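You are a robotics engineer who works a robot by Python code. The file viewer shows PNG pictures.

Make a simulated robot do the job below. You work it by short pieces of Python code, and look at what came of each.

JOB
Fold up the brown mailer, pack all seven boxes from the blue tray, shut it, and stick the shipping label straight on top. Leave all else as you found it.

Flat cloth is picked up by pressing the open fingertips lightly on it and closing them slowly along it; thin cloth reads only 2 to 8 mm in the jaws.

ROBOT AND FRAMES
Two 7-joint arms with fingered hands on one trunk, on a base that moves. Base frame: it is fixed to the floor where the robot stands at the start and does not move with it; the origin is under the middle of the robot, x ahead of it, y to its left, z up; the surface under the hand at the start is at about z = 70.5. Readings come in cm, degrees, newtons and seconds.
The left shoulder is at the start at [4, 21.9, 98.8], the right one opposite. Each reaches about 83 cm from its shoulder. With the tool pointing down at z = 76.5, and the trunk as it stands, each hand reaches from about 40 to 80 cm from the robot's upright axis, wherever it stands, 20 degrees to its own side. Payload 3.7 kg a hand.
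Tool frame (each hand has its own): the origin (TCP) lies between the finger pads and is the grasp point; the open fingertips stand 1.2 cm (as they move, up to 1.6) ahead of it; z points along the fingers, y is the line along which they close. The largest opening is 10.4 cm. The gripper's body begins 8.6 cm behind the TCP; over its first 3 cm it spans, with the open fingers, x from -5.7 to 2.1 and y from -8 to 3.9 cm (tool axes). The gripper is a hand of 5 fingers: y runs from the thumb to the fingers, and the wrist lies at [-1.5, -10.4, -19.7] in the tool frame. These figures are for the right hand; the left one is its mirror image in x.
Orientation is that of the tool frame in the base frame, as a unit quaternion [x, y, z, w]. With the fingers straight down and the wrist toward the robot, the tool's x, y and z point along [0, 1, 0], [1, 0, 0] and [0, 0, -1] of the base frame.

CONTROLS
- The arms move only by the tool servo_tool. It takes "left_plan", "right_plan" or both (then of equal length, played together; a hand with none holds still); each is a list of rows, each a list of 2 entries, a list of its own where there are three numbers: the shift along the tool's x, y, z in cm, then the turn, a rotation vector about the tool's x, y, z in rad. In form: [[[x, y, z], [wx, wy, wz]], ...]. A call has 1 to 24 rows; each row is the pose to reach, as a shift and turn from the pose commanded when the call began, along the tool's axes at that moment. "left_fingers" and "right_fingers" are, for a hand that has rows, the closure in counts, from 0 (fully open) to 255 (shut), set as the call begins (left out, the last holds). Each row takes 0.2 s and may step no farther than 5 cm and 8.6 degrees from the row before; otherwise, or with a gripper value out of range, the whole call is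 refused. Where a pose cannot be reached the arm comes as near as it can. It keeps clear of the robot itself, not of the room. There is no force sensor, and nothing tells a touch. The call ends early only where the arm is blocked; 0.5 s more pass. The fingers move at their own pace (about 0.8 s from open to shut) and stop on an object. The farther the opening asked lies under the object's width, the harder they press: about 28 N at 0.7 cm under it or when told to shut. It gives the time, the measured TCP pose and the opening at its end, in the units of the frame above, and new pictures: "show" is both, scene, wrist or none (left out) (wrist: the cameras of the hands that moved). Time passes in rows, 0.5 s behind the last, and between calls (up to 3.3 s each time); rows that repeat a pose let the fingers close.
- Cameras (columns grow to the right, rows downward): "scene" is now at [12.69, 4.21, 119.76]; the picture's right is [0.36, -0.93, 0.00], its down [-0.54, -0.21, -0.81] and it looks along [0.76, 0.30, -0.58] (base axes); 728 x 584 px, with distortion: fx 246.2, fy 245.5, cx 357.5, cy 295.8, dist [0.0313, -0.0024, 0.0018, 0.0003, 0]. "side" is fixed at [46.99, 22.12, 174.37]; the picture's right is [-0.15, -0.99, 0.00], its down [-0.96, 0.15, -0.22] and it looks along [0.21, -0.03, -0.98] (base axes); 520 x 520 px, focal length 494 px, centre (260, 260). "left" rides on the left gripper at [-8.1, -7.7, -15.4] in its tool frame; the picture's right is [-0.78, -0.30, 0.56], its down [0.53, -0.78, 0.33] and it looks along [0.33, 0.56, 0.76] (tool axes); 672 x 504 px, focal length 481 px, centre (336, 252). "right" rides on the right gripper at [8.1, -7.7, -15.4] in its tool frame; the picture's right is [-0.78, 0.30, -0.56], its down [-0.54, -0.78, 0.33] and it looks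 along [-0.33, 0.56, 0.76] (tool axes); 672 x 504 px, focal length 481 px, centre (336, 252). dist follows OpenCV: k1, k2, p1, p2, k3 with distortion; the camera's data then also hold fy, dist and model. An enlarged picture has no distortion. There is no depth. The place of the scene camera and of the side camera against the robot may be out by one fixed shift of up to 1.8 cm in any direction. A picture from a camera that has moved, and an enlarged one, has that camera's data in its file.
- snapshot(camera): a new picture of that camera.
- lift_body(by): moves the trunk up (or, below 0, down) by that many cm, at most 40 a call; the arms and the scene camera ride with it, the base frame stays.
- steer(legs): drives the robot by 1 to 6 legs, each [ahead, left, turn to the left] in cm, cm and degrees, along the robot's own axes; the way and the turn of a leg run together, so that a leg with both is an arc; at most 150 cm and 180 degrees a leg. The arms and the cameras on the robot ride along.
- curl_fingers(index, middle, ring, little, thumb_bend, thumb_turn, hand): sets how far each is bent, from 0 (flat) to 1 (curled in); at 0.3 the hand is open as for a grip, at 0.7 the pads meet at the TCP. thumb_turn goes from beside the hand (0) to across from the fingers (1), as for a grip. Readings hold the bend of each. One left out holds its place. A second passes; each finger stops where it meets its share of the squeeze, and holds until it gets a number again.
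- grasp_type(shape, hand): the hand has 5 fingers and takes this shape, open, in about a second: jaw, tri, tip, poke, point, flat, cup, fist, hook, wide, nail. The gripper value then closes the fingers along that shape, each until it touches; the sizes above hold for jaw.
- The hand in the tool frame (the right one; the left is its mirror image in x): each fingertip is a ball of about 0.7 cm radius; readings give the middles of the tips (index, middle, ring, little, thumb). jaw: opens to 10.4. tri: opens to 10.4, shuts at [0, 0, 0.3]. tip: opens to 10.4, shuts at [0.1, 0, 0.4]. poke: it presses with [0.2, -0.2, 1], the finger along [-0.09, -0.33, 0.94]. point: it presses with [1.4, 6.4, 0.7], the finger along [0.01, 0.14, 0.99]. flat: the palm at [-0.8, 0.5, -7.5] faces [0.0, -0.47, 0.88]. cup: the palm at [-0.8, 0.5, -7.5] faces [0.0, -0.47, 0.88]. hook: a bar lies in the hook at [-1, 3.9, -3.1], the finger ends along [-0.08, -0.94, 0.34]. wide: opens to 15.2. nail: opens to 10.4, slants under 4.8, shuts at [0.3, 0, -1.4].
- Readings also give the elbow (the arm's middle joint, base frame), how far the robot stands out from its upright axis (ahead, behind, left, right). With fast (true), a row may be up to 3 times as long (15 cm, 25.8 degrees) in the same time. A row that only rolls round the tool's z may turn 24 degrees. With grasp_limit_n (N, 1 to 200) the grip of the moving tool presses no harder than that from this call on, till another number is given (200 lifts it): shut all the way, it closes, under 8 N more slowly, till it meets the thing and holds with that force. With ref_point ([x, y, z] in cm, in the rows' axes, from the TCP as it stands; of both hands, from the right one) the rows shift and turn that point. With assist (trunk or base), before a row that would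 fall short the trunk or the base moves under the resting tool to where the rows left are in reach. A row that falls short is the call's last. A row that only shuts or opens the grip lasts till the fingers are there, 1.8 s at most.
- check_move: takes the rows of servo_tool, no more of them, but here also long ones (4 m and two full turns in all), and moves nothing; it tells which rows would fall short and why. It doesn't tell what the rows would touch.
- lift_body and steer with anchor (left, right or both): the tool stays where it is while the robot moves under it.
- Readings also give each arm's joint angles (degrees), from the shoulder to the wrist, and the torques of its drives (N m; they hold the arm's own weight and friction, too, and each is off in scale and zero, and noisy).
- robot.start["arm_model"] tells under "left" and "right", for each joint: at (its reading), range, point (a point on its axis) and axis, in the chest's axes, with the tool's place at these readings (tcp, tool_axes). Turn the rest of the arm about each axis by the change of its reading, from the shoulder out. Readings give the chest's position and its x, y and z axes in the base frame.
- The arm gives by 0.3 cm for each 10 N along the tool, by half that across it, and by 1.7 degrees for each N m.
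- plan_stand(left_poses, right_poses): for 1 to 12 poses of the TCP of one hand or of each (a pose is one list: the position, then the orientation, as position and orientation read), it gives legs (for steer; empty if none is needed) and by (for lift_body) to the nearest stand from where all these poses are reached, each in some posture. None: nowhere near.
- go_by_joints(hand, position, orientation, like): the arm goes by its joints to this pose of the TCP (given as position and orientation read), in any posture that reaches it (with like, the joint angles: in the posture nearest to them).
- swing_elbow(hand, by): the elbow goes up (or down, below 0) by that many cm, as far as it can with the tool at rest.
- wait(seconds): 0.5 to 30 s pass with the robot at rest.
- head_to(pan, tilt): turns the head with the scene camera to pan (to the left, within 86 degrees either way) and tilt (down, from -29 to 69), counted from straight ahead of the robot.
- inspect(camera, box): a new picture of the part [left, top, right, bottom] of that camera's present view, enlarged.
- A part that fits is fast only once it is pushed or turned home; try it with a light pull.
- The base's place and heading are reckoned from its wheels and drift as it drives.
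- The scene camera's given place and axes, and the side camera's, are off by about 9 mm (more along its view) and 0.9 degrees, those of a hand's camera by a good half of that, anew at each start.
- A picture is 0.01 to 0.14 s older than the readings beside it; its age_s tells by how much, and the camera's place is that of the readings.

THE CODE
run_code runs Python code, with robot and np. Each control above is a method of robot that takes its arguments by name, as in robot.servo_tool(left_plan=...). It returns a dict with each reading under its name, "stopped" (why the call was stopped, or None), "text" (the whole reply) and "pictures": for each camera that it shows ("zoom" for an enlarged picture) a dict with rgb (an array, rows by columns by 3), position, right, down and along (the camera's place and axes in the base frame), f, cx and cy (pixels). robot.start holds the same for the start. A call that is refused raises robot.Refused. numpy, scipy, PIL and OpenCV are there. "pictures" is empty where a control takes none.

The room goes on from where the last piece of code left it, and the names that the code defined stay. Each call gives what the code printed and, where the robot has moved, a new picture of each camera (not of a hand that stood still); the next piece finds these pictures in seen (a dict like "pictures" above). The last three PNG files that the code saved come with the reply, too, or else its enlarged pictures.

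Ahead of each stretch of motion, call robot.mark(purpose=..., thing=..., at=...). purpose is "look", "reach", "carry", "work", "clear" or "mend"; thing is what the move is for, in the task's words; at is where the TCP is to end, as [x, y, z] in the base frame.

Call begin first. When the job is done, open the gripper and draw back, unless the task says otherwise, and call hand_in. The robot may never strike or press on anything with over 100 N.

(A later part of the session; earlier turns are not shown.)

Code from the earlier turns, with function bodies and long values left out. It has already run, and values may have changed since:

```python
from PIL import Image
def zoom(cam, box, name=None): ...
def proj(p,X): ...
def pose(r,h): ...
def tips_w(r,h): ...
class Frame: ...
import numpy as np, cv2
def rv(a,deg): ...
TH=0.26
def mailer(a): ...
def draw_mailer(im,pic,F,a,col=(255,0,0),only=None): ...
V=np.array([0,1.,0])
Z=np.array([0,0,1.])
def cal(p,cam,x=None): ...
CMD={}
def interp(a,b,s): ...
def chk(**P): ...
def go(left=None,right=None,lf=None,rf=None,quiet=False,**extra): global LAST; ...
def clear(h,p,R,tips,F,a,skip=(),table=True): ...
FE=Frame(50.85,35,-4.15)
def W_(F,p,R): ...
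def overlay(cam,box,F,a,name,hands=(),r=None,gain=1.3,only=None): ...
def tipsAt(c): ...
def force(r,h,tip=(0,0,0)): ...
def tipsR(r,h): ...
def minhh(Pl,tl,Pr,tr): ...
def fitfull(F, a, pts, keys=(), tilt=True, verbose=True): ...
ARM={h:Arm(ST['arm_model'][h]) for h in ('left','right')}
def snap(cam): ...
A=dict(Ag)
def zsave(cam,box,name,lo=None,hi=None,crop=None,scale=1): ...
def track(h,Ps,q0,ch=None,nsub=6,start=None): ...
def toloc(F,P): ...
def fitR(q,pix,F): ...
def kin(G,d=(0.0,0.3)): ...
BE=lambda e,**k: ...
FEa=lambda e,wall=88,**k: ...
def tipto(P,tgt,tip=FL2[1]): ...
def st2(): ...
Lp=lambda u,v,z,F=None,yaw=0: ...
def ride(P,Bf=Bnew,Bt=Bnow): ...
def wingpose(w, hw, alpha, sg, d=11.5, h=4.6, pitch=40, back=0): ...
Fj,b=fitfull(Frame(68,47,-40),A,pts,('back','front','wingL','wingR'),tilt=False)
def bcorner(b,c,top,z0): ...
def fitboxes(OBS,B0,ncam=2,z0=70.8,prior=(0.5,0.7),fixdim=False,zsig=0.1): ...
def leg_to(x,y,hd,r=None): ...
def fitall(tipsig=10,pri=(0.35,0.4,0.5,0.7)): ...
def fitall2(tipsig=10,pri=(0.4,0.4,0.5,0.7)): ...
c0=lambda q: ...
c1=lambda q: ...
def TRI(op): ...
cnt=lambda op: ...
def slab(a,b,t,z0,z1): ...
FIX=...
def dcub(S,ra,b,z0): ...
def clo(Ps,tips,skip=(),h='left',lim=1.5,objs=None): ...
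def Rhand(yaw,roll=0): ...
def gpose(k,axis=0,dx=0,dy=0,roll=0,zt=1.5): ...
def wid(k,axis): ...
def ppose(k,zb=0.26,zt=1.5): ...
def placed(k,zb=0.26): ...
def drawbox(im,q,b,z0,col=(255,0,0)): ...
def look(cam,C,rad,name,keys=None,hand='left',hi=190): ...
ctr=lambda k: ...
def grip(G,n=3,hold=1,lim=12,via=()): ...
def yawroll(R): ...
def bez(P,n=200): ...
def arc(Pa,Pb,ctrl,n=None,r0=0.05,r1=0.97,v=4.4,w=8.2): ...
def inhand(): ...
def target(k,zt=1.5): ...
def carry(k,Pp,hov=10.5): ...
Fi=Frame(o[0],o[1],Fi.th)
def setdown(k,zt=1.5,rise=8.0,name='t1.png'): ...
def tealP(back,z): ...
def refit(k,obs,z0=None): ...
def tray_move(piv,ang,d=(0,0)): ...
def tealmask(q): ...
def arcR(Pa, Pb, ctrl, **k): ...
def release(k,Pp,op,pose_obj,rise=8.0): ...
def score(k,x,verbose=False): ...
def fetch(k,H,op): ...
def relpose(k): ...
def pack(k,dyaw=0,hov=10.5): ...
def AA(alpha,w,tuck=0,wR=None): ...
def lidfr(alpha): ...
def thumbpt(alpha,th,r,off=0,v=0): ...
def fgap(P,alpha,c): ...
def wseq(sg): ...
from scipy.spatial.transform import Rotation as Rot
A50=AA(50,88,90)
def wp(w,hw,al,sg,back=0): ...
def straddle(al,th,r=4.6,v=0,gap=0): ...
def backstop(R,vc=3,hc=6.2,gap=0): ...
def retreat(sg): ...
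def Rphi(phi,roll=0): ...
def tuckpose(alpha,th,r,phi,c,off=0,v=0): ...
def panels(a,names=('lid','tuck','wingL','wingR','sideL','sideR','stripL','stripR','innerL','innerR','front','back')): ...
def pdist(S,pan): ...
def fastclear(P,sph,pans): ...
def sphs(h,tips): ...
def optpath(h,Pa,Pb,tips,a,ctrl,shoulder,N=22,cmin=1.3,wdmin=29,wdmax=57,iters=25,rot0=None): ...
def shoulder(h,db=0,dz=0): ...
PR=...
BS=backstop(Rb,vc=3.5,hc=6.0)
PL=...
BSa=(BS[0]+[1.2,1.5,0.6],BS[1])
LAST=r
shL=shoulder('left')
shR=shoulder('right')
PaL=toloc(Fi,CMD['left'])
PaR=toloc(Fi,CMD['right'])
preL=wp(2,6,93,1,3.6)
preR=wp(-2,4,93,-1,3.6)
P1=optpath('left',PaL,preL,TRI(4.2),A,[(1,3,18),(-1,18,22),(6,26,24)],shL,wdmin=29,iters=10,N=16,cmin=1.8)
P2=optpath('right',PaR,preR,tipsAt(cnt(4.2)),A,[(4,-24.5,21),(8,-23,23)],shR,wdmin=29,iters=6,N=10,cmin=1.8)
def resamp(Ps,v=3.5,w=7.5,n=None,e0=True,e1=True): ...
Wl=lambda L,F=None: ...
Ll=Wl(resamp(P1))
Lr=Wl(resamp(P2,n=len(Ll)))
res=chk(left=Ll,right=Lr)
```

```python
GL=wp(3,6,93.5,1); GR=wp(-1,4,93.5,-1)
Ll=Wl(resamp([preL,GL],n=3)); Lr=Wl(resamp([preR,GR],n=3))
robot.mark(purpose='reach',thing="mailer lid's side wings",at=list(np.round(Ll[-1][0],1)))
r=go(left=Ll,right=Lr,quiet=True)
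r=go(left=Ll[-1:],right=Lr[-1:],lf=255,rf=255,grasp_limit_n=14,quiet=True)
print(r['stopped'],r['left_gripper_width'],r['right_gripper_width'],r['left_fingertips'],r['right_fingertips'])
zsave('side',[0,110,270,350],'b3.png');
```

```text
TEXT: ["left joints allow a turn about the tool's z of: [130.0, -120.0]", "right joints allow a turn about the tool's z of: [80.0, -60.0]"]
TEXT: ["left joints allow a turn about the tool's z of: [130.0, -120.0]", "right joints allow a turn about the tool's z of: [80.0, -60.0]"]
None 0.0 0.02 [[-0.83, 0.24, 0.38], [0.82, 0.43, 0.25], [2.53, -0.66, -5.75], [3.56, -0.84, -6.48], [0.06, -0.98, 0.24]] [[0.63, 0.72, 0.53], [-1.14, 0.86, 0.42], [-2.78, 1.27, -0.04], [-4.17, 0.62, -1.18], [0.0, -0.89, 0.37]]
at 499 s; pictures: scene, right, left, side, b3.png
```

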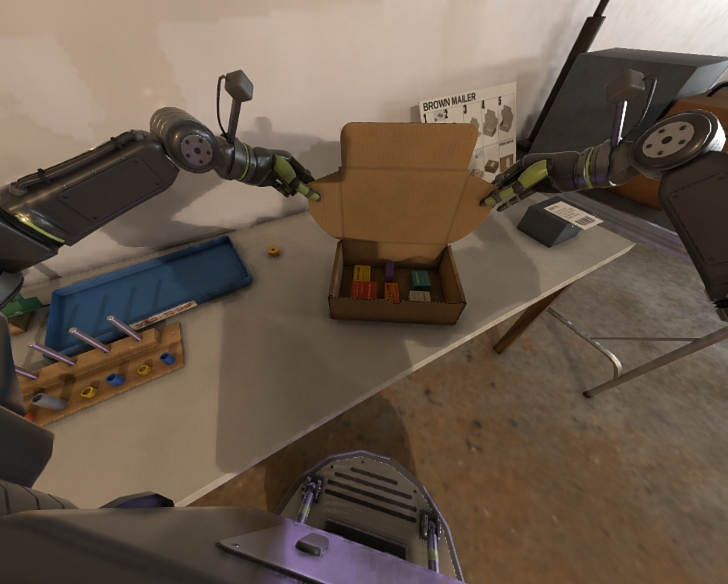

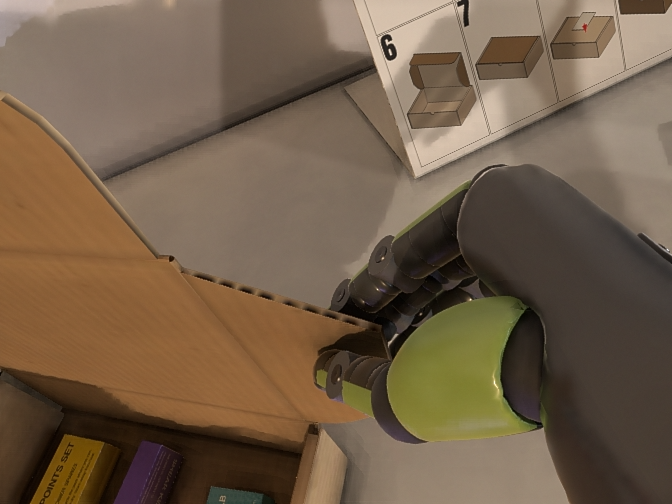

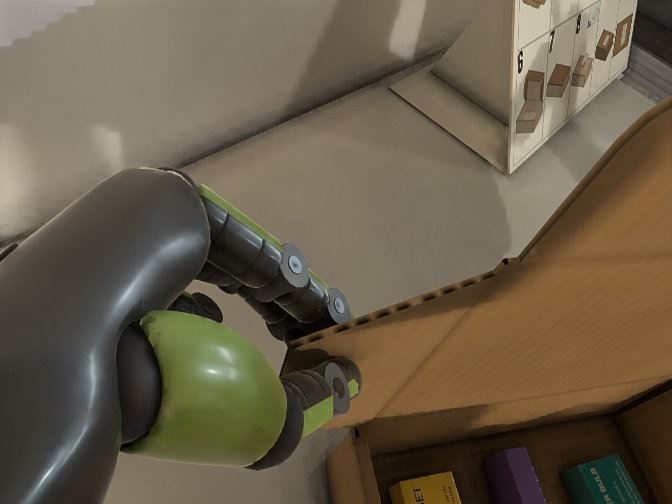

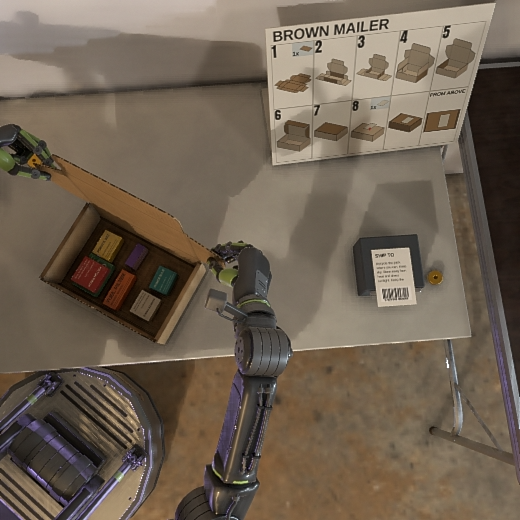

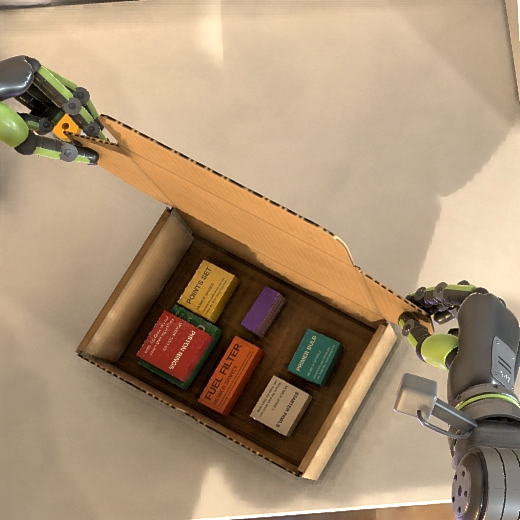

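```python
def wdense(K,sg,n=60):
    K=np.array(K,float); s=np.arange(len(K)); from scipy.interpolate import PchipInterpolator as Pc
    f=Pc(s,K); return [wp(*f(t),sg) for t in np.linspace(0,len(K)-1,n)]
KL=[(3,6,93.5),(25,30,92.5),(50,48,90),(75,59,86),(94,64,80)]; KR=[(-1,4,93.5)]+KL[1:]
Ll=Wl(resamp(wdense(KL,1),v=1.4,w=6.5,n=13)); Lr=Wl(resamp(wdense(KR,-1),v=1.4,w=6.5,n=13))
print(minhh(Ll,TRI(0),Lr,tipsAt(255)))
res=chk(left=Ll,right=Lr)
if 'every row' in res['text']:
    robot.mark(purpose='work',thing="fold the mailer lid's side wings in",at=list(np.round(Ll[-1][0],1)))
    r=go(left=Ll,right=Lr,quiet=True); print(r['stopped'],r['left_joint angles'],r['right_joint angles'],r['left_fingertips'],r['right_fingertips'])
    print((pose(r,'left')[0]-Ll[-1][0]).round(2),(pose(r,'right')[0]-Lr[-1][0]).round(2))
    A80=AA(80,94,-3); overlay('scene',[270,100,540,335],Fi,A80,'b3.png',hands=('left','right')); overlay('side',[0,110,270,350],Fj,A80,'b2.png')
```

```text
(7.4, 'wrist', 'wrist', 12)
every row is in reach
left fingertips at the last pose, as now bent (base frame): [[79.6, 53.8, 89.5], [79.3, 54.7, 88.2], [75.5, 59.5, 90.0], [74.9, 60.5, 89.4], [78.2, 53.7, 88.8]]
right fingertips at the last pose, as now bent (base frame): [[65.1, 34.5, 89.4], [64.1, 34.4, 88.0], [62.7, 34.2, 86.9], [61.1, 35.2, 86.3], [65.0, 36.2, 88.8]]
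TEXT: ["left joints allow a turn about the tool's z of: [360.0, 0.0]", "right joints allow a turn about the tool's z of: [50.0, -360.0]"]
None [90.3, 38.0, -91.5, 128.4, 25.0, -116.1, 168.7] [65.5, 28.5, -64.3, 120.3, 6.8, -100.4, 136.2] [[-1.07, 0.63, 0.47], [0.96, 0.25, 0.19], [2.5, -0.45, -6.52], [3.71, -0.66, -6.99], [-0.35, -1.04, 0.24]] [[0.71, 1.03, 0.34], [-1.01, 0.55, 0.32], [-2.76, 1.08, -0.07], [-4.18, 0.31, -1.22], [0.32, -0.48, 0.19]]
[0.31 0.49 0.39] [-0.43  0.06  0.49]
at 502 s; pictures: scene, right, left, side, b3.png, b2.png
```

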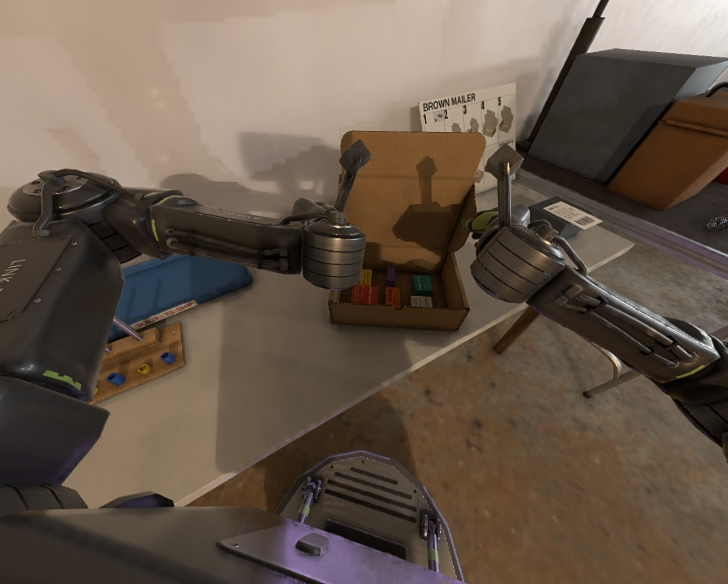

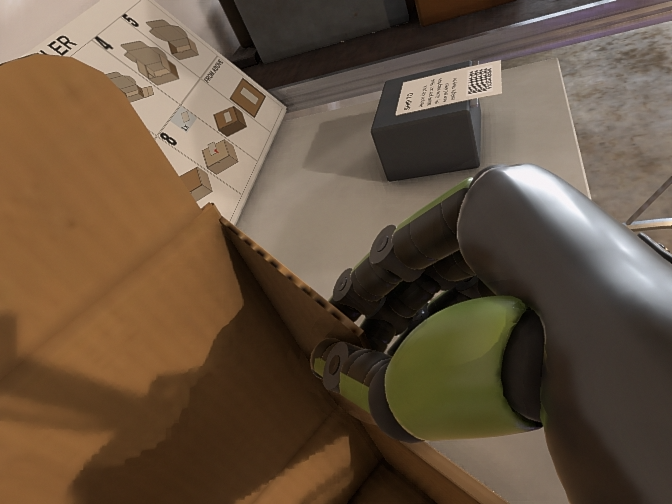

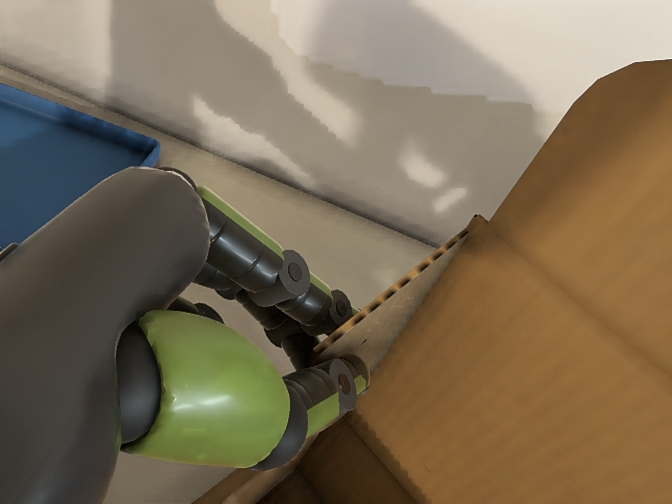

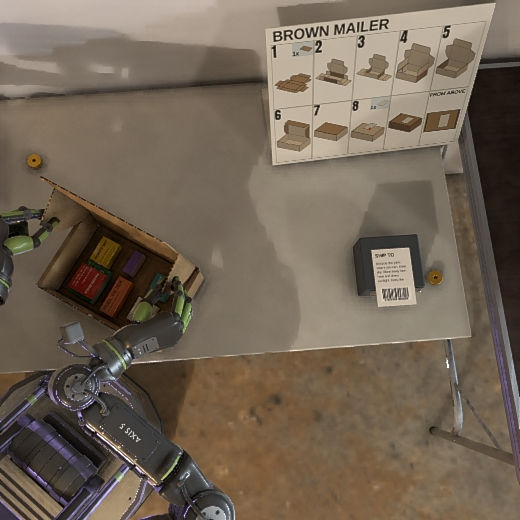

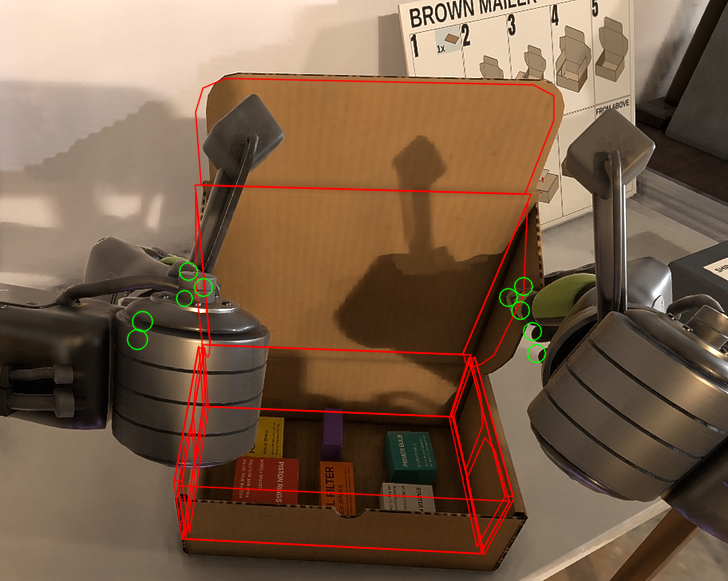

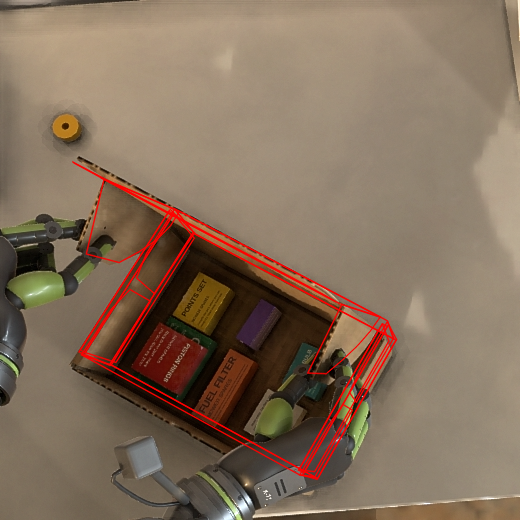

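```python
M=mailer(A80)
for n in ('front','back','lid','tuck','wingL','wingR','sideL','sideR'): print(n,np.round(M[n]['flat'],2).tolist())
zs=zsave('scene',[310,115,510,340],'b1.png'); zd=zsave('side',[15,160,215,360],'b2.png'); zl=cal(snap('left'),'left') if False else snap('left'); zr=snap('right')
print(zs['rgb'].shape,zd['rgb'].shape)
```

```text
front [[-8.65, -13.05], [-8.65, 13.05], [-16.4, 13.05], [-16.4, -13.05]]
back [[8.65, -13.05], [8.65, 13.05], [16.55, 13.05], [16.55, -13.05]]
lid [[16.55, -12.25], [16.55, 12.25], [33.65, 12.25], [33.65, -12.25]]
tuck [[33.65, -11.8], [33.65, 11.8], [38.8, 11.8], [40.3, 11.2], [40.9, 9.7], [40.9, -9.7], [40.3, -11.2], [38.8, -11.8]]
wingL [[16.8, 12.25], [17.3, 14.0], [18.8, 15.8], [21.3, 17.6], [24.2, 19.2], [30.5, 19.2], [33.0, 12.25]]
wingR [[16.8, -12.25], [17.3, -14.0], [18.8, -15.8], [21.3, -17.6], [24.2, -19.2], [30.5, -19.2], [33.0, -12.25]]
sideL [[-8.75, 13.35], [8.75, 13.35], [8.75, 21.25], [-8.75, 21.25]]
sideR [[-8.75, -13.35], [8.75, -13.35], [8.75, -21.25], [-8.75, -21.25]]
(581, 728, 3) (520, 520, 3)
at 502 s; pictures: b1.png, b2.png
```

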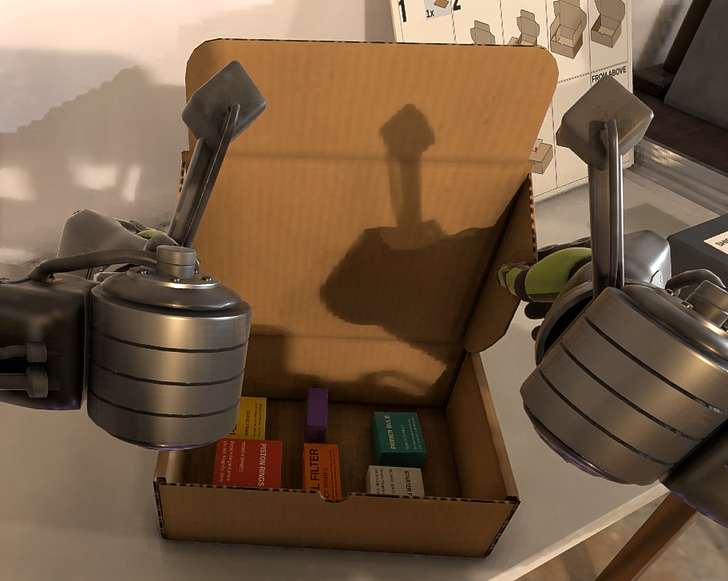

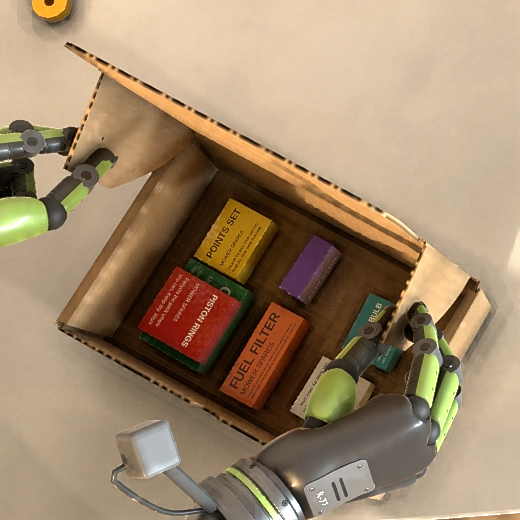

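```python
SF=(Frame(Fi.o[0],Fi.o[1],Fi.th),Frame(Fj.o[0],Fj.o[1],Fj.th))
def sidefix(p):
    q=dict(p); a,b=SF; Rr=a.R@b.R.T; q['position']=a.w(b.l(np.array(p['position'])))
    for k_ in ('right','down','along'): q[k_]=Rr@np.array(p[k_])
    return q
zd_=sidefix(zd)
pts=[(zs,'sideL',(-8.75,21.25),(156,483)),(zs,'sideR',(-8.75,-21.25),(519,502)),(zs,'sideL',(-8.75,13.35),(162,538)),(zs,'sideR',(-8.75,-13.35),(488,558)),
(zs,'tuck',(40.9,9.7),(214,40)),(zs,'tuck',(40.9,-9.7),(534,46)),(zs,'wingR',(33,-12.25),(531,175)),(zs,'wingL',(33,12.25),(184,153)),
(zd_,'sideL',(-8.75,21.25),(57,324)),(zd_,'sideR',(8.75,-21.25),(491,303)),(zd_,'wingL',(30.5,19.2),(66,166)),(zd_,'wingL',(33,12.25),(102,75)),(zd_,'wingR',(33,-12.25),(425,243)),(zd_,'wingR',(30.5,-19.2),(383,340)),
(zl,'wingL',(33,12.25),(478,217)),(zl,'wingL',(30.5,19.2),(316,351)),(zr,'wingR',(33,-12.25),(222,218)),(zr,'wingR',(30.5,-19.2),(360,334))]
Fk,Ak=fitfull(Fi,A80,pts,('lid','wingL','wingR','tuck'),tilt=False)
print('alpha',180-Ak['back']-Ak['lid'],Fi.l(Fk.o))
Fk2,Ak2=fitfull(Fi,A80,pts,('lid','wingL','wingR','tuck','back'),tilt=True)
def ov(cam,box,F,a,name,hands=(),gain=1.3,only=None):
    p=cal(zoom(cam,box),cam); p=sidefix(p) if cam=='side' else p; im=np.clip(p['rgb']*gain,0,255).astype(np.uint8)
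    if F is not None: draw_mailer(im,p,F,a,only=only)
    for h in hands:
        for t in tips_w(LAST,h)[[0,1,4]]:
            u,v=proj(p,t)[0]; cv2.circle(im,(int(u),int(v)),int(0.7*p['f']/((t-p['position'])@p['along'])),(0,255,0),1,cv2.LINE_AA)
    Image.fromarray(im).save(name); return p
ov('scene',[310,115,510,340],Fk,Ak,'b1.png',('left','right')); ov('side',[15,160,215,360],Fk,Ak,'b2.png',('left','right')); ov('left',[0,0,672,504],Fk,Ak,'b3.png',('left',))
def wingcoords(F,a,h):
    M=mailer(a); n='wingL' if h=='left' else 'wingR'; T=(F.l(tips_w(LAST,h))-M[n]['t'])@M[n]['R']; return np.c_[T[:,0]-16.55,np.abs(T[:,1])-12.25,T[:,2]-TH/2].round(2)
print(wingcoords(Fk,Ak,'left')[[0,1,4]],wingcoords(Fk,Ak,'right'))
print(force(LAST,'left')[0].round(1),force(LAST,'right')[0].round(1))
```

```text
{'x': 68.57, 'y': 46.52, 'th': -37.48, 'lid': 6.33, 'wingL': 87.53, 'wingR': 93.62, 'tuck': 4.33} res [0.15 0.18 0.15 0.36 0.08 0.17 0.37 0.39 0.24 0.85 0.17 0.47 0.27 0.35
 0.4  0.13 0.69 0.41]
alpha 86.41909693914148 [-1.68 -0.5   0.  ]
{'x': 68.46, 'y': 46.56, 'th': -37.61, 'z': 0.42, 'roll': -0.17, 'pitch': -0.73, 'lid': 22.43, 'wingL': 85.81, 'wingR': 93.42, 'tuck': 0.61, 'back': 75.66} res [0.21 0.04 0.07 0.21 0.06 0.27 0.48 0.32 0.23 1.   0.18 0.36 0.16 0.19
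 0.33 0.27 0.78 0.23]
[[11.78  3.7  -0.85]
 [10.28  5.12 -1.09]
 [11.24  4.87  0.46]] [[11.69  3.83 -0.29]
 [10.28  4.91 -0.43]
 [ 9.11  5.79 -1.6 ]
 [ 8.58  7.68 -1.81]
 [11.38  4.86  0.84]]
[8.7 8.1 2.7] [-12.6  -0.8   5. ]
at 502 s; pictures: b1.png, b2.png, b3.png
```

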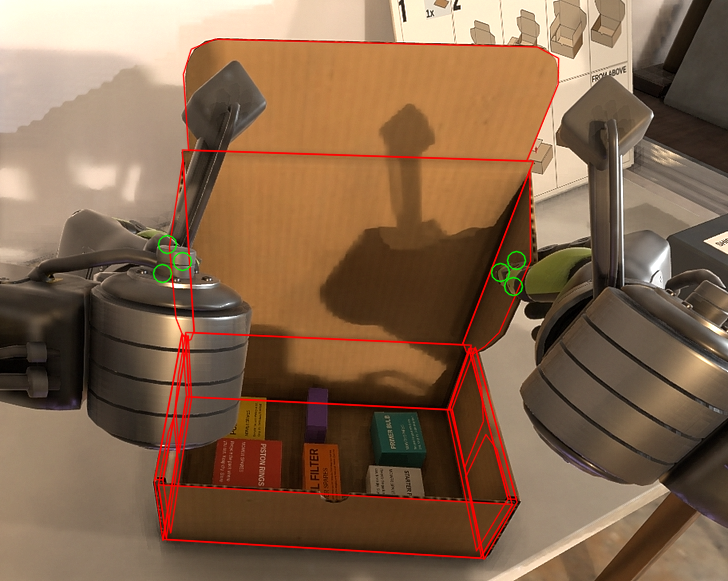

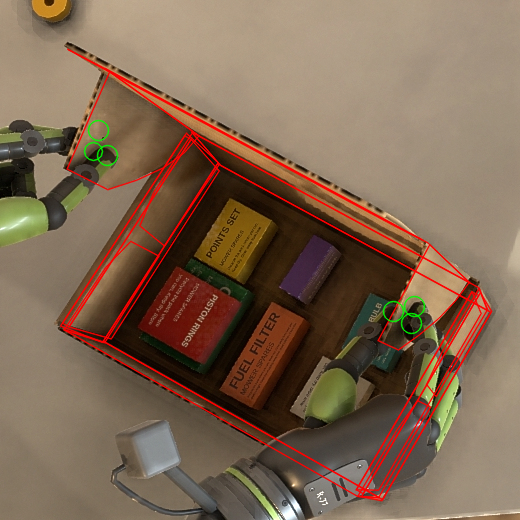

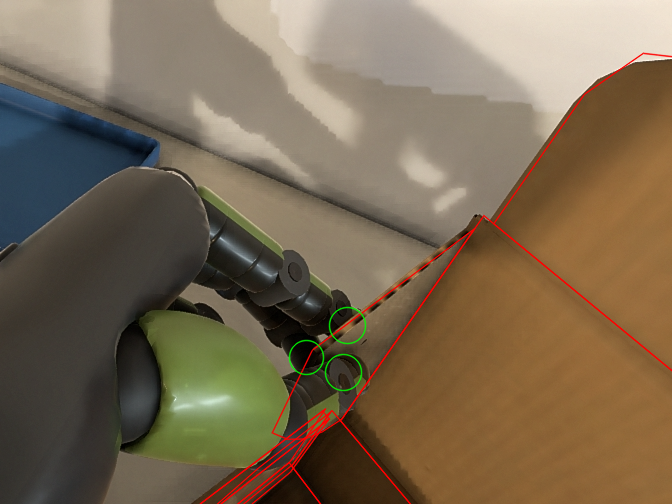

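```python
Fi0=Fi; al0=180-Ak['back']-Ak['lid']
H,_,_=lidfr(50)
def swing(P,da,dv):
    Rr=rv(V,-da); return (H+Rr@(P[0]-H)+V*dv,Rr@P[1])   # da>0 closes
cL=toloc(Fk,CMD['left']); cR=toloc(Fk,CMD['right'])
print(swing(cL,36,0)[0],wp(89,62,50,1)[0])
das=[1.5,5,10,16,22,27,31.5,35,36.4]; inL=[0.4,0.7,0.7,0.7,0.7,0.7,0.6,0.35,0.2]; inR=[0.1,0.15,0.15,0.15,0.15,0.15,0.05,-0.15,-0.25]
Ll=Wl([swing(cL,d,-x) for d,x in zip(das,inL)],Fk); Lr=Wl([swing(cR,d,x) for d,x in zip(das,inR)],Fk)
res=chk(left=Ll,right=Lr)
for h,L in (('left',Ll),('right',Lr)):
    out=track(h,L,LAST[h+'_joint angles'],start=CMD[h]); print([ (q.round(0).tolist(),round(float(e),1)) for q,e,er in out[::2]])
print(clear('left',*Ll[-1],tipsR(LAST,'left'),Fk,A50),clear('right',*Lr[-1],tipsR(LAST,'right'),Fk,A50),minhh(Ll,TRI(0),Lr,tipsAt(255)))
print(Fk.l(np.array(LAST['left_elbow'])),Fk.l(np.array(LAST['right_elbow'])))
```

```text
[-1.52 12.54 13.26] [-2.27 12.44 13.56]
left hand would fall short: row 2, 3, 4, 5, 6, 7, 8, 9 (row 2: joint 6, 7 at its end (1 is at the shoulder); short by 0.7 cm and 3.0 degrees; another posture of the arm reaches the last pose; with assist the robot looks for a place from which the rows are in reach)
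left fingertips at the last pose, as now bent (base frame): [[75.3, 57.1, 85.0], [75.3, 57.4, 83.0], [71.6, 62.9, 81.1], [71.5, 63.4, 79.9], [74.1, 56.5, 83.7]]
right fingertips at the last pose, as now bent (base frame): [[60.4, 37.5, 84.9], [60.3, 37.3, 83.1], [59.6, 36.6, 81.7], [58.7, 37.0, 80.1], [60.6, 38.8, 84.1]]
[([26.0, -7.0, -23.0, 128.0, -44.0, -97.0, 87.0], 0.0), ([18.0, -3.0, -28.0, 131.0, -50.0, -88.0, 97.0], 0.0), ([7.0, 3.0, -32.0, 131.0, -61.0, -73.0, 114.0], 0.0), ([0.0, 6.0, -34.0, 126.0, -75.0, -64.0, 131.0], 0.0), ([-2.0, 9.0, -34.0, 124.0, -83.0, -62.0, 142.0], 0.0)]
[([35.0, 2.0, -31.0, 120.0, -21.0, -93.0, 96.0], 0.0), ([26.0, 4.0, -32.0, 124.0, -28.0, -82.0, 100.0], 0.0), ([14.0, 6.0, -34.0, 125.0, -42.0, -63.0, 111.0], 0.0), ([5.0, 5.0, -31.0, 122.0, -58.0, -46.0, 125.0], 0.0), ([0.0, 3.0, -28.0, 119.0, -70.0, -37.0, 135.0], 0.0)]
{'wingL': (-0.76, 'index'), 'sideL': (1.28, 'little'), 'stripL': (1.28, 'little'), 'earFL': (1.65, 'little'), 'front': (1.78, 'little'), 'innerL': (1.78, 'little'), 'table': (2.24, 'wrist')} {'wingR': (-0.83, 'middle'), 'sideR': (0.62, 'little'), 'stripR': (0.62, 'little'), 'innerR': (0.85, 'little'), 'earFR': (1.44, 'little'), 'front': (1.55, 'palm')} (6.6, 'wrist', 'wrist', 1)
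[-13.73  39.1   27.9 ] [-26.09 -35.28  17.12]
at 502 s; pictures: scene, side
```

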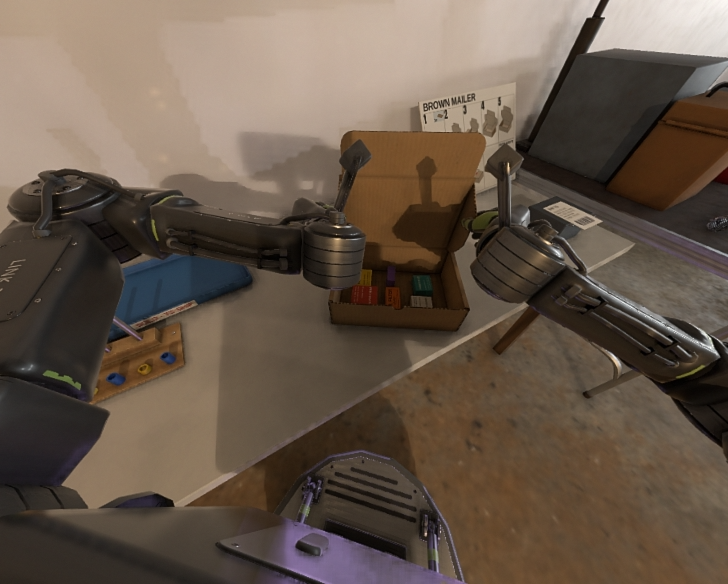

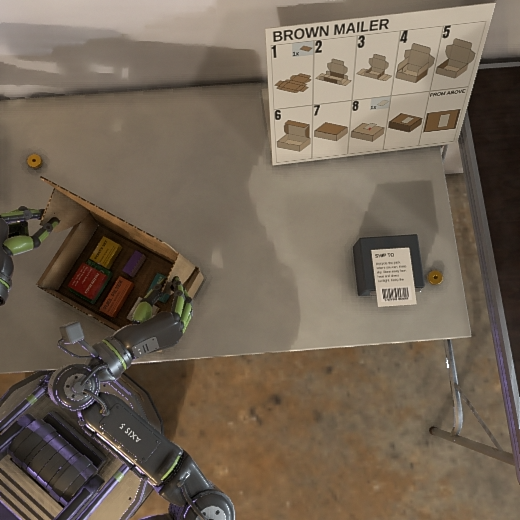

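```python
for k_,v in FIX.items(): print(k_,np.round(v[0],1),v[1])
def armpts(h,q,r=None):
    r=r or LAST; o=np.array(r['chest position']); Rc=np.array(r['chest axes']).T
    pp,RR,P,Ax=ARM[h].fk(np.array(q,float),True); return o+P@Rc.T
def swivel(h,P,q0,step,n):
    # walk along the null space
    o=np.array(LAST['chest position']); Rc=np.array(LAST['chest axes']).T; q=np.array(q0,float); out=[]; prev=None
    for i in range(n):
        for _ in range(4):
            pp,RR,Pj,Ax=ARM[h].fk(q,True); J=np.r_[np.cross(Ax,pp-Pj).T/20,Ax.T]; pe=Rc.T@(P[0]-o)-pp; re=Rot.from_matrix(Rc.T@P[1]@RR.T).as_rotvec()
            q=q+np.degrees(np.linalg.pinv(J)@np.r_[pe/20,re])
        out.append(q.copy()); nv=np.linalg.svd(J)[2][-1]
        if prev is None:
            dz=(armpts(h,q+nv)[3]-armpts(h,q)[3])[2]; nv=nv*np.sign(dz)*np.sign(step)
        else: nv=nv*np.sign(nv@prev)
        prev=nv; q=q+nv*abs(step)
    return out
for q in swivel('left',CMD['left'],LAST['left_joint angles'],-15,10): print(q.round(0),armpts('left',q)[3].round(1))
print('end')
for q in swivel('left',Ll[-1],[-2,9,-34,124,-83,-62,142],15,12): print(q.round(0),armpts('left',q)[3].round(1))
print('right end')
for q in swivel('right',Lr[-1],[0,3,-28,119,-70,-37,135],15,12): print(q.round(0),armpts('right',q)[3].round(1))
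print(armpts('left',LAST['left_joint angles']).round(1),LAST['left_elbow'])
```

```text
farrim [111.2  91.5 -89.6  38.    0.4   2.5] 70.5
leftrim [100.9 110.2 182.5  19.6   0.4   2.5] 70.5
nearrim [ 91.2  91.  -90.7  37.4   0.4   2.5] 70.5
rightrim [100.9  72.4 180.6  19.9   0.4   2.5] 70.5
wall [118.8  92.5 -94.5  65.2   2.   99.5] 70.5
pegs [ 86.5 109.   86.4  32.1   5.   10.3] 70.5
stand [109.2 118.    0.   10.8  11.7  12.3] 70.5
[  90.   38.  -92.  128.   25. -115.  168.] [81.1 86.1 98.5]
[  82.   38.  -83.  128.   19. -117.  161.] [80.9 86.1 95.2]
[  74.   37.  -75.  128.   13. -119.  154.] [80.4 86.  91.9]
[  67.   34.  -67.  128.    6. -120.  146.] [79.4 85.7 88.7]
[  60.   32.  -60.  128.   -1. -120.  138.] [78.  85.3 85.6]
[  54.   28.  -53.  128.   -8. -120.  130.] [76.2 84.7 82.5]
[  48.   23.  -46.  128.  -15. -118.  122.] [74.  83.9 79.7]
[  42.   18.  -40.  128.  -22. -116.  113.] [71.2 83.  77.1]
[  37.   12.  -34.  128.  -29. -112.  105.] [67.9 81.8 74.8]
[  33.    5.  -29.  128.  -35. -108.   97.] [64.2 80.4 73.1]
end
[ -2.   9. -34. 124. -83. -62. 142.] [53.3 95.1 67.1]
[  4.  16. -41. 124. -79. -71. 144.] [57.9 95.5 67.9]
[ 10.  22. -48. 124. -75. -80. 146.] [62.1 95.4 69.3]
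[ 17.  27. -56. 124. -72. -88. 148.] [65.9 94.9 71.1]
[ 24.  31. -64. 124. -68. -96. 151.] [69.2 93.9 73.2]
[  32.   33.  -73.  124.  -64. -103.  154.] [72.  92.7 75.6]
[  40.   35.  -82.  124.  -59. -110.  158.] [74.3 91.2 78.1]
[  48.   35.  -91.  124.  -54. -116.  162.] [76.1 89.6 80.7]
[  56.   35.  -99.  124.  -49. -121.  167.] [77.4 87.7 83.3]
[  64.   33. -108.  124.  -43. -126.  173.] [78.4 85.8 85.9]
[  71.   31. -115.  124.  -35. -130.  179.] [78.8 83.8 88.5]
[  77.   28. -122.  124.  -27. -134.  187.] [78.9 81.8 91. ]
right end
[  0.   3. -28. 119. -70. -37. 135.] [19.  61.3 66.9]
[  5.  10. -34. 119. -69. -46. 141.] [17.7 56.9 67.4]
[ 10.  17. -42. 119. -67. -54. 145.] [17.  52.6 68.6]
[ 16.  23. -49. 119. -65. -62. 149.] [16.8 48.5 70.4]
[ 23.  27. -58. 119. -62. -70. 153.] [17.1 45.  72.5]
[ 31.  31. -66. 119. -59. -77. 158.] [17.7 41.9 74.9]
[ 39.  33. -76. 119. -56. -83. 162.] [18.7 39.3 77.5]
[ 47.  34. -85. 119. -52. -89. 166.] [19.9 37.2 80.2]
[ 56.  35. -94. 119. -48. -95. 171.] [21.4 35.6 83.1]
[  64.   34. -103.  119.  -44. -100.  176.] [23.2 34.4 86. ]
[  71.   31. -112.  119.  -39. -105.  182.] [25.1 33.6 88.9]
[  79.   28. -120.  119.  -33. -110.  188.] [27.3 33.4 91.9]
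[[45.1 88.3 98.6]
 [50.1 93.  98.6]
 [59.5 91.5 98.7]
 [81.1 86.1 98.7]
 [75.6 78.3 98.5]
 [61.  64.8 98.1]
 [65.8 63.2 96. ]] [81.46, 85.9, 98.4]
at 502 s; pictures: none, as the robot has not moved
```

```python
LIM=np.array(robot.start['arm_model']['left']['range'])
def sim(h,Ps,q0,start,ch=None,nsub=4,W=np.ones(7),kel=0.0):
    o,Rc=ch or (np.array(LAST['chest position']),np.array(LAST['chest axes']).T); q=np.array(q0,float); out=[]; prev=start
    for P in Ps:
        for s in np.linspace(0,1,nsub+1)[1:]:
            Q=interp(prev,P,s)
            for _ in range(3):
                pp,RR,Pj,Ax=ARM[h].fk(q,True); J=np.r_[np.cross(Ax,pp-Pj).T/20,Ax.T]*W; e=np.r_[(Rc.T@(Q[0]-o)-pp)/20,Rot.from_matrix(Rc.T@Q[1]@RR.T).as_rotvec()]
                q=q+W*np.degrees(J.T@np.linalg.solve(J@J.T+1e-5*np.eye(6),e))
        prev=P; Pj=ARM[h].fk(q,True)[2]; out.append((q.copy(),o+Rc@Pj[3]))
    return out
LlF=Wl(resamp(wdense(KL,1),v=1.4,w=6.5,n=13),Fi0); LrF=Wl(resamp(wdense(KR,-1),v=1.4,w=6.5,n=13),Fi0)
for h,L,q0,st in (('left',[W_(Fi0,*GL)]+LlF,[82.7,66.5,-67.9,97.1,89.2,-50.2,63.3],W_(Fi0,*preL)),('right',[W_(Fi0,*GR)]+LrF,[75.5,32.5,-44.8,65.0,88.0,-67.9,33.3],W_(Fi0,*preR))):
    print(h,sim(h,L,q0,st)[-1],LAST[h+'_joint angles'])
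for h,L,q0,st,qe in (('left',Wl(P1[::4]+P1[-1:],Fi0),[82.9,31.0,-76.0,83.8,93.6,-63.2,-33.8],W_(Fi0,*PaL),[82.7,66.5,-67.9,97.1,89.2,-50.2,63.3]),('right',Wl(P2[::8]+P2[-1:],Fi0),[65.0,47.0,-39.0,78.7,99.8,-71.3,28.6],W_(Fi0,*PaR),[75.5,32.5,-44.8,65.0,88.0,-67.9,33.3])):
    print(h,sim(h,L,q0,st)[-1],qe)
```

```text
left (array([  80.56,   37.54,  -82.06,  127.78,   17.96, -117.48,  160.07]), array([80.88, 86.09, 94.61])) [90.3, 38.0, -91.5, 128.4, 25.0, -116.1, 168.7]
right (array([ 64.06,  27.33, -63.19, 118.89,   6.46, -99.39, 134.32]), array([26.69, 34.87, 86.75])) [65.5, 28.5, -64.3, 120.3, 6.8, -100.4, 136.2]
left (array([ 83.34,  66.4 , -69.32,  96.41,  89.43, -49.43,  63.29]), array([ 80.63, 101.81,  97.68])) [82.7, 66.5, -67.9, 97.1, 89.2, -50.2, 63.3]
right (array([ 76.11,  31.94, -45.75,  63.05,  88.8 , -67.5 ,  32.35]), array([25.29, 32.57, 93.33])) [75.5, 32.5, -44.8, 65.0, 88.0, -67.9, 33.3]
at 502 s; pictures: none, as the robot has not moved
```

```python
o1=np.array(LAST['chest position']); Rc1=np.array(LAST['chest axes']).T
def stance(du,dv,dth,dz):
    return o1+Fk.R@[du,dv,0]+[0,0,dz],rv(Z,dth)@Rc1
def anchored(h,P,q0,du,dv,dth,dz,n=5):
    q=q0
    for s in np.linspace(0,1,n+1)[1:]: q,el=sim(h,[P],q,P,stance(du*s,dv*s,dth*s,dz*s),nsub=1)[0]
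    return q,el
seqL_=Ll[1::2]+Ll[-1:]+Wl(PL[6::8]+[BSa,BS],Fk); seqR_=Lr[1::2]+Lr[-1:]+Wl(PR[6::8]+[straddle(50,88,v=2)[0],straddle(38,108,v=2)[0],straddle(17,108,v=2)[0]],Fk)
def report(du,dv,dth,dz,verbose=False):
    s=f'{du,dv,dth,dz}'
    for h,seq in (('left',seqL_),('right',seqR_)):
        q,el=anchored(h,CMD[h],LAST[h+'_joint angles'],du,dv,dth,dz); out=[(q,el)]+sim(h,seq,q,CMD[h],stance(du,dv,dth,dz),nsub=2)
        Q=np.array([o[0] for o in out]); E=np.array([o[1] for o in out]); over=FE.l(E)[:,0]>-6
        s+=f" | {h[0]} q4 {Q[:,3].min():.0f}..{Q[:,3].max():.0f} q6 {Q[:,5].min():.0f}..{Q[:,5].max():.0f} q7 {Q[:,6].max():.0f} q3 {Q[:,2].min():.0f} q2 {Q[:,1].min():.0f} elz {E[over,2].min() if over.any() else 99:.0f}/{E[:,2].min():.0f}"
        if verbose: print(np.c_[Q,E].round(0))
    print(s)
print(FE.l(np.array([[60,50,70.5],[50,50,70.5]])))
for st in [(0,0,0,0),(0,0,0,8),(-3,-6,0,0),(-3,-6,0,6),(-3,-10,0,0),(-3,-10,0,6),(-6,0,0,0),(-8,-4,0,0),(-2,-12,0,4)]: report(*st)
```

```text
[[ 8.04 15.62  0.  ]
 [-1.93 14.9   0.  ]]
(0, 0, 0, 0) | l q4 50..138 q6 -135..55 q7 219 q3 -151 q2 27 elz 92/92 | r q4 88..136 q6 -99..-27 q7 166 q3 -127 q2 17 elz 99/80
(0, 0, 0, 8) | l q4 39..126 q6 -131..-28 q7 340 q3 -171 q2 7 elz 94/94 | r q4 95..127 q6 -92..61 q7 177 q3 -185 q2 -65 elz 99/85
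(-3, -6, 0, 0) | l q4 31..135 q6 -121..72 q7 225 q3 -131 q2 25 elz 88/88 | r q4 75..131 q6 -100..-27 q7 167 q3 -133 q2 -2 elz 99/81
(-3, -6, 0, 6) | l q4 8..127 q6 -120..-18 q7 354 q3 -161 q2 13 elz 94/94 | r q4 81..125 q6 -95..-13 q7 174 q3 -142 q2 -7 elz 99/84
(-3, -10, 0, 0) | l q4 28..135 q6 -114..-20 q7 347 q3 -177 q2 15 elz 91/91 | r q4 70..130 q6 -102..-32 q7 167 q3 -131 q2 -9 elz 99/82
(-3, -10, 0, 6) | l q4 -14..130 q6 -115..-19 q7 358 q3 -155 q2 10 elz 91/91 | r q4 76..124 q6 -98..-21 q7 174 q3 -141 q2 -15 elz 99/85
(-6, 0, 0, 0) | l q4 7..129 q6 -121..70 q7 211 q3 -131 q2 7 elz 91/91 | r q4 71..125 q6 -90..64 q7 168 q3 -211 q2 -67 elz 99/80
(-8, -4, 0, 0) | l q4 10..2063 q6 -1105..69 q7 528 q3 -1027 q2 23 elz 90/90 | r q4 60..121 q6 -90..45 q7 169 q3 -198 q2 -70 elz 99/81
(-2, -12, 0, 4) | l q4 27..134 q6 -113..-16 q7 349 q3 -147 q2 25 elz 93/93 | r q4 75..127 q6 -102..-30 q7 171 q3 -135 q2 -17 elz 99/84
at 502 s; pictures: none, as the robot has not moved
```

```python
def swivel2(h,P,q0,ch,step,n):
    o,Rc=ch; q=np.array(q0,float); out=[]; prev=None
    for i in range(n):
        q,el=sim(h,[P],q,P,ch,nsub=1)[0]; out.append((q.copy(),el)); pp,RR,Pj,Ax=ARM[h].fk(q,True); nv=np.linalg.svd(np.r_[np.cross(Ax,pp-Pj).T/20,Ax.T])[2][-1]
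        nv=nv*(np.sign((Rc@(ARM[h].fk(q+nv,True)[2][3]-Pj[3]))[2])*np.sign(step) if prev is None else np.sign(nv@prev)); prev=nv; q=q+nv*abs(step)
    return out
def swing2(P,da,dv,share,sg,dh=0):
    Q=swing(P,da,dv); tip=np.array([0,0,0.3]); e1=lidfr(al0-da)[1]
    R=rv(e1,sg*dh)@rv(V,-da*share)@P[1]; return (Q[0]+Q[1]@tip-R@tip,R)
for st in [(0,0,0,0),(0,0,0,8),(-3,-5,0,0),(-3,-8,0,0),(-3,-8,0,5),(-3,-12,0,0)]:
    ch=stance(*st); q,el=anchored('left',CMD['left'],LAST['left_joint angles'],*st); print(st)
    for share in (1.0,0.7):
      L=Wl([swing2(cL,d,-0.5,share,1) for d in (8,16,26,36.4)],Fk)
      for q1,e1_ in swivel2('left',CMD['left'],q,ch,-25,5):
        out=[(q1,e1_)]+sim('left',L,q1,CMD['left'],ch,nsub=2); Q=np.array([o[0] for o in out]); print('   ',share,'el0',e1_[2].round(0),'q6',Q[:,5].round(0),'q7',Q[:,6].max().round(0),'q4',Q[:,3].max().round(0),'el',out[-1][1].round(0))
```

```text
(0, 0, 0, 0)
    1.0 el0 99.0 q6 [-115. -119. -124. -129. -135.] q7 189.0 q4 132.0 el [79. 81. 92.]
    1.0 el0 93.0 q6 [-118. -121. -123. -126. -129.] q7 176.0 q4 132.0 el [79. 84. 87.]
    1.0 el0 88.0 q6 [-120. -120. -120. -120. -120.] q7 165.0 q4 132.0 el [77. 88. 83.]
    1.0 el0 83.0 q6 [-120. -118. -115. -112. -110.] q7 158.0 q4 132.0 el [74. 91. 78.]
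    1.0 el0 78.0 q6 [-117. -112. -107. -102.  -98.] q7 152.0 q4 132.0 el [70. 93. 74.]
    0.7 el0 99.0 q6 [-115. -119. -122. -127. -131.] q7 186.0 q4 132.0 el [79. 82. 93.]
    0.7 el0 93.0 q6 [-118. -121. -123. -125. -127.] q7 172.0 q4 132.0 el [79. 85. 88.]
    0.7 el0 88.0 q6 [-120. -121. -121. -121. -121.] q7 160.0 q4 132.0 el [77. 88. 83.]
    0.7 el0 83.0 q6 [-120. -119. -117. -115. -113.] q7 150.0 q4 132.0 el [75. 90. 78.]
    0.7 el0 78.0 q6 [-117. -114. -111. -106. -102.] q7 142.0 q4 132.0 el [70. 92. 74.]
(0, 0, 0, 8)
    1.0 el0 102.0 q6 [-111. -116. -121. -127. -131.] q7 196.0 q4 126.0 el [77. 81. 94.]
    1.0 el0 97.0 q6 [-113. -116. -118. -121. -124.] q7 184.0 q4 126.0 el [76. 85. 90.]
    1.0 el0 92.0 q6 [-113. -113. -113. -114. -115.] q7 175.0 q4 126.0 el [74. 89. 87.]
    1.0 el0 87.0 q6 [-111. -109. -107. -105. -105.] q7 169.0 q4 126.0 el [71. 93. 83.]
    1.0 el0 82.0 q6 [-107. -102.  -98.  -94.  -93.] q7 164.0 q4 126.0 el [67. 95. 80.]
    0.7 el0 102.0 q6 [-111. -116. -119. -124. -128.] q7 192.0 q4 126.0 el [78. 82. 96.]
    0.7 el0 97.0 q6 [-113. -116. -118. -120. -122.] q7 179.0 q4 126.0 el [77. 86. 91.]
    0.7 el0 92.0 q6 [-113. -114. -114. -115. -115.] q7 169.0 q4 126.0 el [75. 90. 87.]
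    0.7 el0 87.0 q6 [-111. -110. -108. -107. -106.] q7 160.0 q4 126.0 el [72. 93. 83.]
    0.7 el0 82.0 q6 [-107. -104. -100.  -97.  -95.] q7 154.0 q4 126.0 el [67. 95. 80.]
(-3, -5, 0, 0)
    1.0 el0 99.0 q6 [-104. -108. -112. -117. -122.] q7 186.0 q4 132.0 el [75. 86. 91.]
    1.0 el0 94.0 q6 [-107. -109. -111. -113. -115.] q7 176.0 q4 132.0 el [74. 89. 87.]
    1.0 el0 89.0 q6 [-110. -109. -108. -107. -107.] q7 168.0 q4 132.0 el [72. 92. 83.]
    1.0 el0 84.0 q6 [-110. -107. -104. -100.  -98.] q7 161.0 q4 132.0 el [69. 94. 78.]
    1.0 el0 79.0 q6 [-109. -104.  -98.  -91.  -87.] q7 155.0 q4 132.0 el [64. 96. 74.]
    0.7 el0 99.0 q6 [-104. -108. -111. -115. -119.] q7 182.0 q4 133.0 el [76. 87. 92.]
    0.7 el0 94.0 q6 [-107. -109. -111. -113. -114.] q7 171.0 q4 133.0 el [75. 90. 88.]
    0.7 el0 89.0 q6 [-110. -110. -110. -109. -108.] q7 162.0 q4 133.0 el [73. 92. 83.]
    0.7 el0 84.0 q6 [-110. -109. -107. -104. -101.] q7 153.0 q4 133.0 el [70. 94. 79.]
    0.7 el0 79.0 q6 [-109. -106. -102.  -96.  -91.] q7 144.0 q4 133.0 el [65. 95. 75.]
(-3, -8, 0, 0)
    1.0 el0 99.0 q6 [-100. -104. -108. -113. -118.] q7 186.0 q4 134.0 el [74. 88. 91.]
    1.0 el0 94.0 q6 [-103. -105. -106. -108. -111.] q7 177.0 q4 134.0 el [72. 91. 87.]
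    1.0 el0 89.0 q6 [-106. -105. -104. -103. -103.] q7 170.0 q4 134.0 el [70. 93. 83.]
    1.0 el0 84.0 q6 [-107. -104. -100.  -97.  -95.] q7 164.0 q4 134.0 el [67. 95. 79.]
    1.0 el0 79.0 q6 [-107. -101.  -95.  -88.  -84.] q7 157.0 q4 134.0 el [63. 96. 75.]
    0.7 el0 99.0 q6 [-100. -104. -107. -110. -114.] q7 181.0 q4 135.0 el [74. 89. 92.]
    0.7 el0 94.0 q6 [-103. -105. -106. -108. -110.] q7 172.0 q4 135.0 el [73. 91. 88.]
    0.7 el0 89.0 q6 [-106. -106. -105. -105. -104.] q7 163.0 q4 135.0 el [71. 93. 84.]
    0.7 el0 84.0 q6 [-107. -105. -103. -100.  -97.] q7 155.0 q4 135.0 el [68. 95. 80.]
    0.7 el0 79.0 q6 [-107. -103.  -99.  -93.  -88.] q7 146.0 q4 135.0 el [63. 96. 75.]
(-3, -8, 0, 5)
    1.0 el0 102.0 q6 [ -98. -103. -107. -112. -118.] q7 191.0 q4 130.0 el [73. 87. 93.]
    1.0 el0 97.0 q6 [-100. -102. -104. -107. -110.] q7 183.0 q4 130.0 el [71. 90. 90.]
    1.0 el0 93.0 q6 [-101. -101. -101. -101. -102.] q7 176.0 q4 130.0 el [69. 93. 86.]
    1.0 el0 88.0 q6 [-102.  -99.  -96.  -94.  -93.] q7 171.0 q4 130.0 el [66. 95. 83.]
    1.0 el0 83.0 q6 [-100.  -95.  -89.  -84.  -82.] q7 165.0 q4 130.0 el [61. 97. 79.]
    0.7 el0 102.0 q6 [ -98. -102. -105. -110. -114.] q7 187.0 q4 131.0 el [73. 88. 95.]
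    0.7 el0 97.0 q6 [-100. -102. -104. -106. -108.] q7 177.0 q4 131.0 el [72. 91. 91.]
    0.7 el0 93.0 q6 [-101. -102. -102. -102. -102.] q7 169.0 q4 131.0 el [70. 94. 87.]
    0.7 el0 88.0 q6 [-102. -100.  -98.  -96.  -94.] q7 162.0 q4 131.0 el [67. 95. 84.]
    0.7 el0 83.0 q6 [-100.  -97.  -93.  -88.  -84.] q7 154.0 q4 131.0 el [62. 97. 80.]
(-3, -12, 0, 0)
    1.0 el0 99.0 q6 [ -94.  -97. -101. -105. -111.] q7 186.0 q4 136.0 el [71. 90. 91.]
    1.0 el0 95.0 q6 [ -97.  -98.  -99. -102. -105.] q7 180.0 q4 136.0 el [69. 92. 88.]
    1.0 el0 91.0 q6 [-99. -98. -97. -97. -98.] q7 174.0 q4 136.0 el [67. 94. 85.]
    1.0 el0 86.0 q6 [-101.  -98.  -95.  -92.  -90.] q7 168.0 q4 136.0 el [65. 96. 81.]
    1.0 el0 81.0 q6 [-102.  -96.  -90.  -83.  -79.] q7 161.0 q4 136.0 el [60. 97. 77.]
    0.7 el0 99.0 q6 [ -94.  -97. -100. -103. -107.] q7 181.0 q4 137.0 el [71. 91. 93.]
    0.7 el0 95.0 q6 [ -97.  -98.  -99. -101. -103.] q7 174.0 q4 137.0 el [70. 93. 89.]
    0.7 el0 91.0 q6 [-99. -99. -99. -98. -98.] q7 167.0 q4 137.0 el [68. 95. 86.]
    0.7 el0 86.0 q6 [-101.  -99.  -97.  -94.  -92.] q7 159.0 q4 137.0 el [65. 96. 82.]
    0.7 el0 81.0 q6 [-102.  -99.  -94.  -88.  -84.] q7 150.0 q4 137.0 el [61. 97. 77.]
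at 502 s; pictures: none, as the robot has not moved
```

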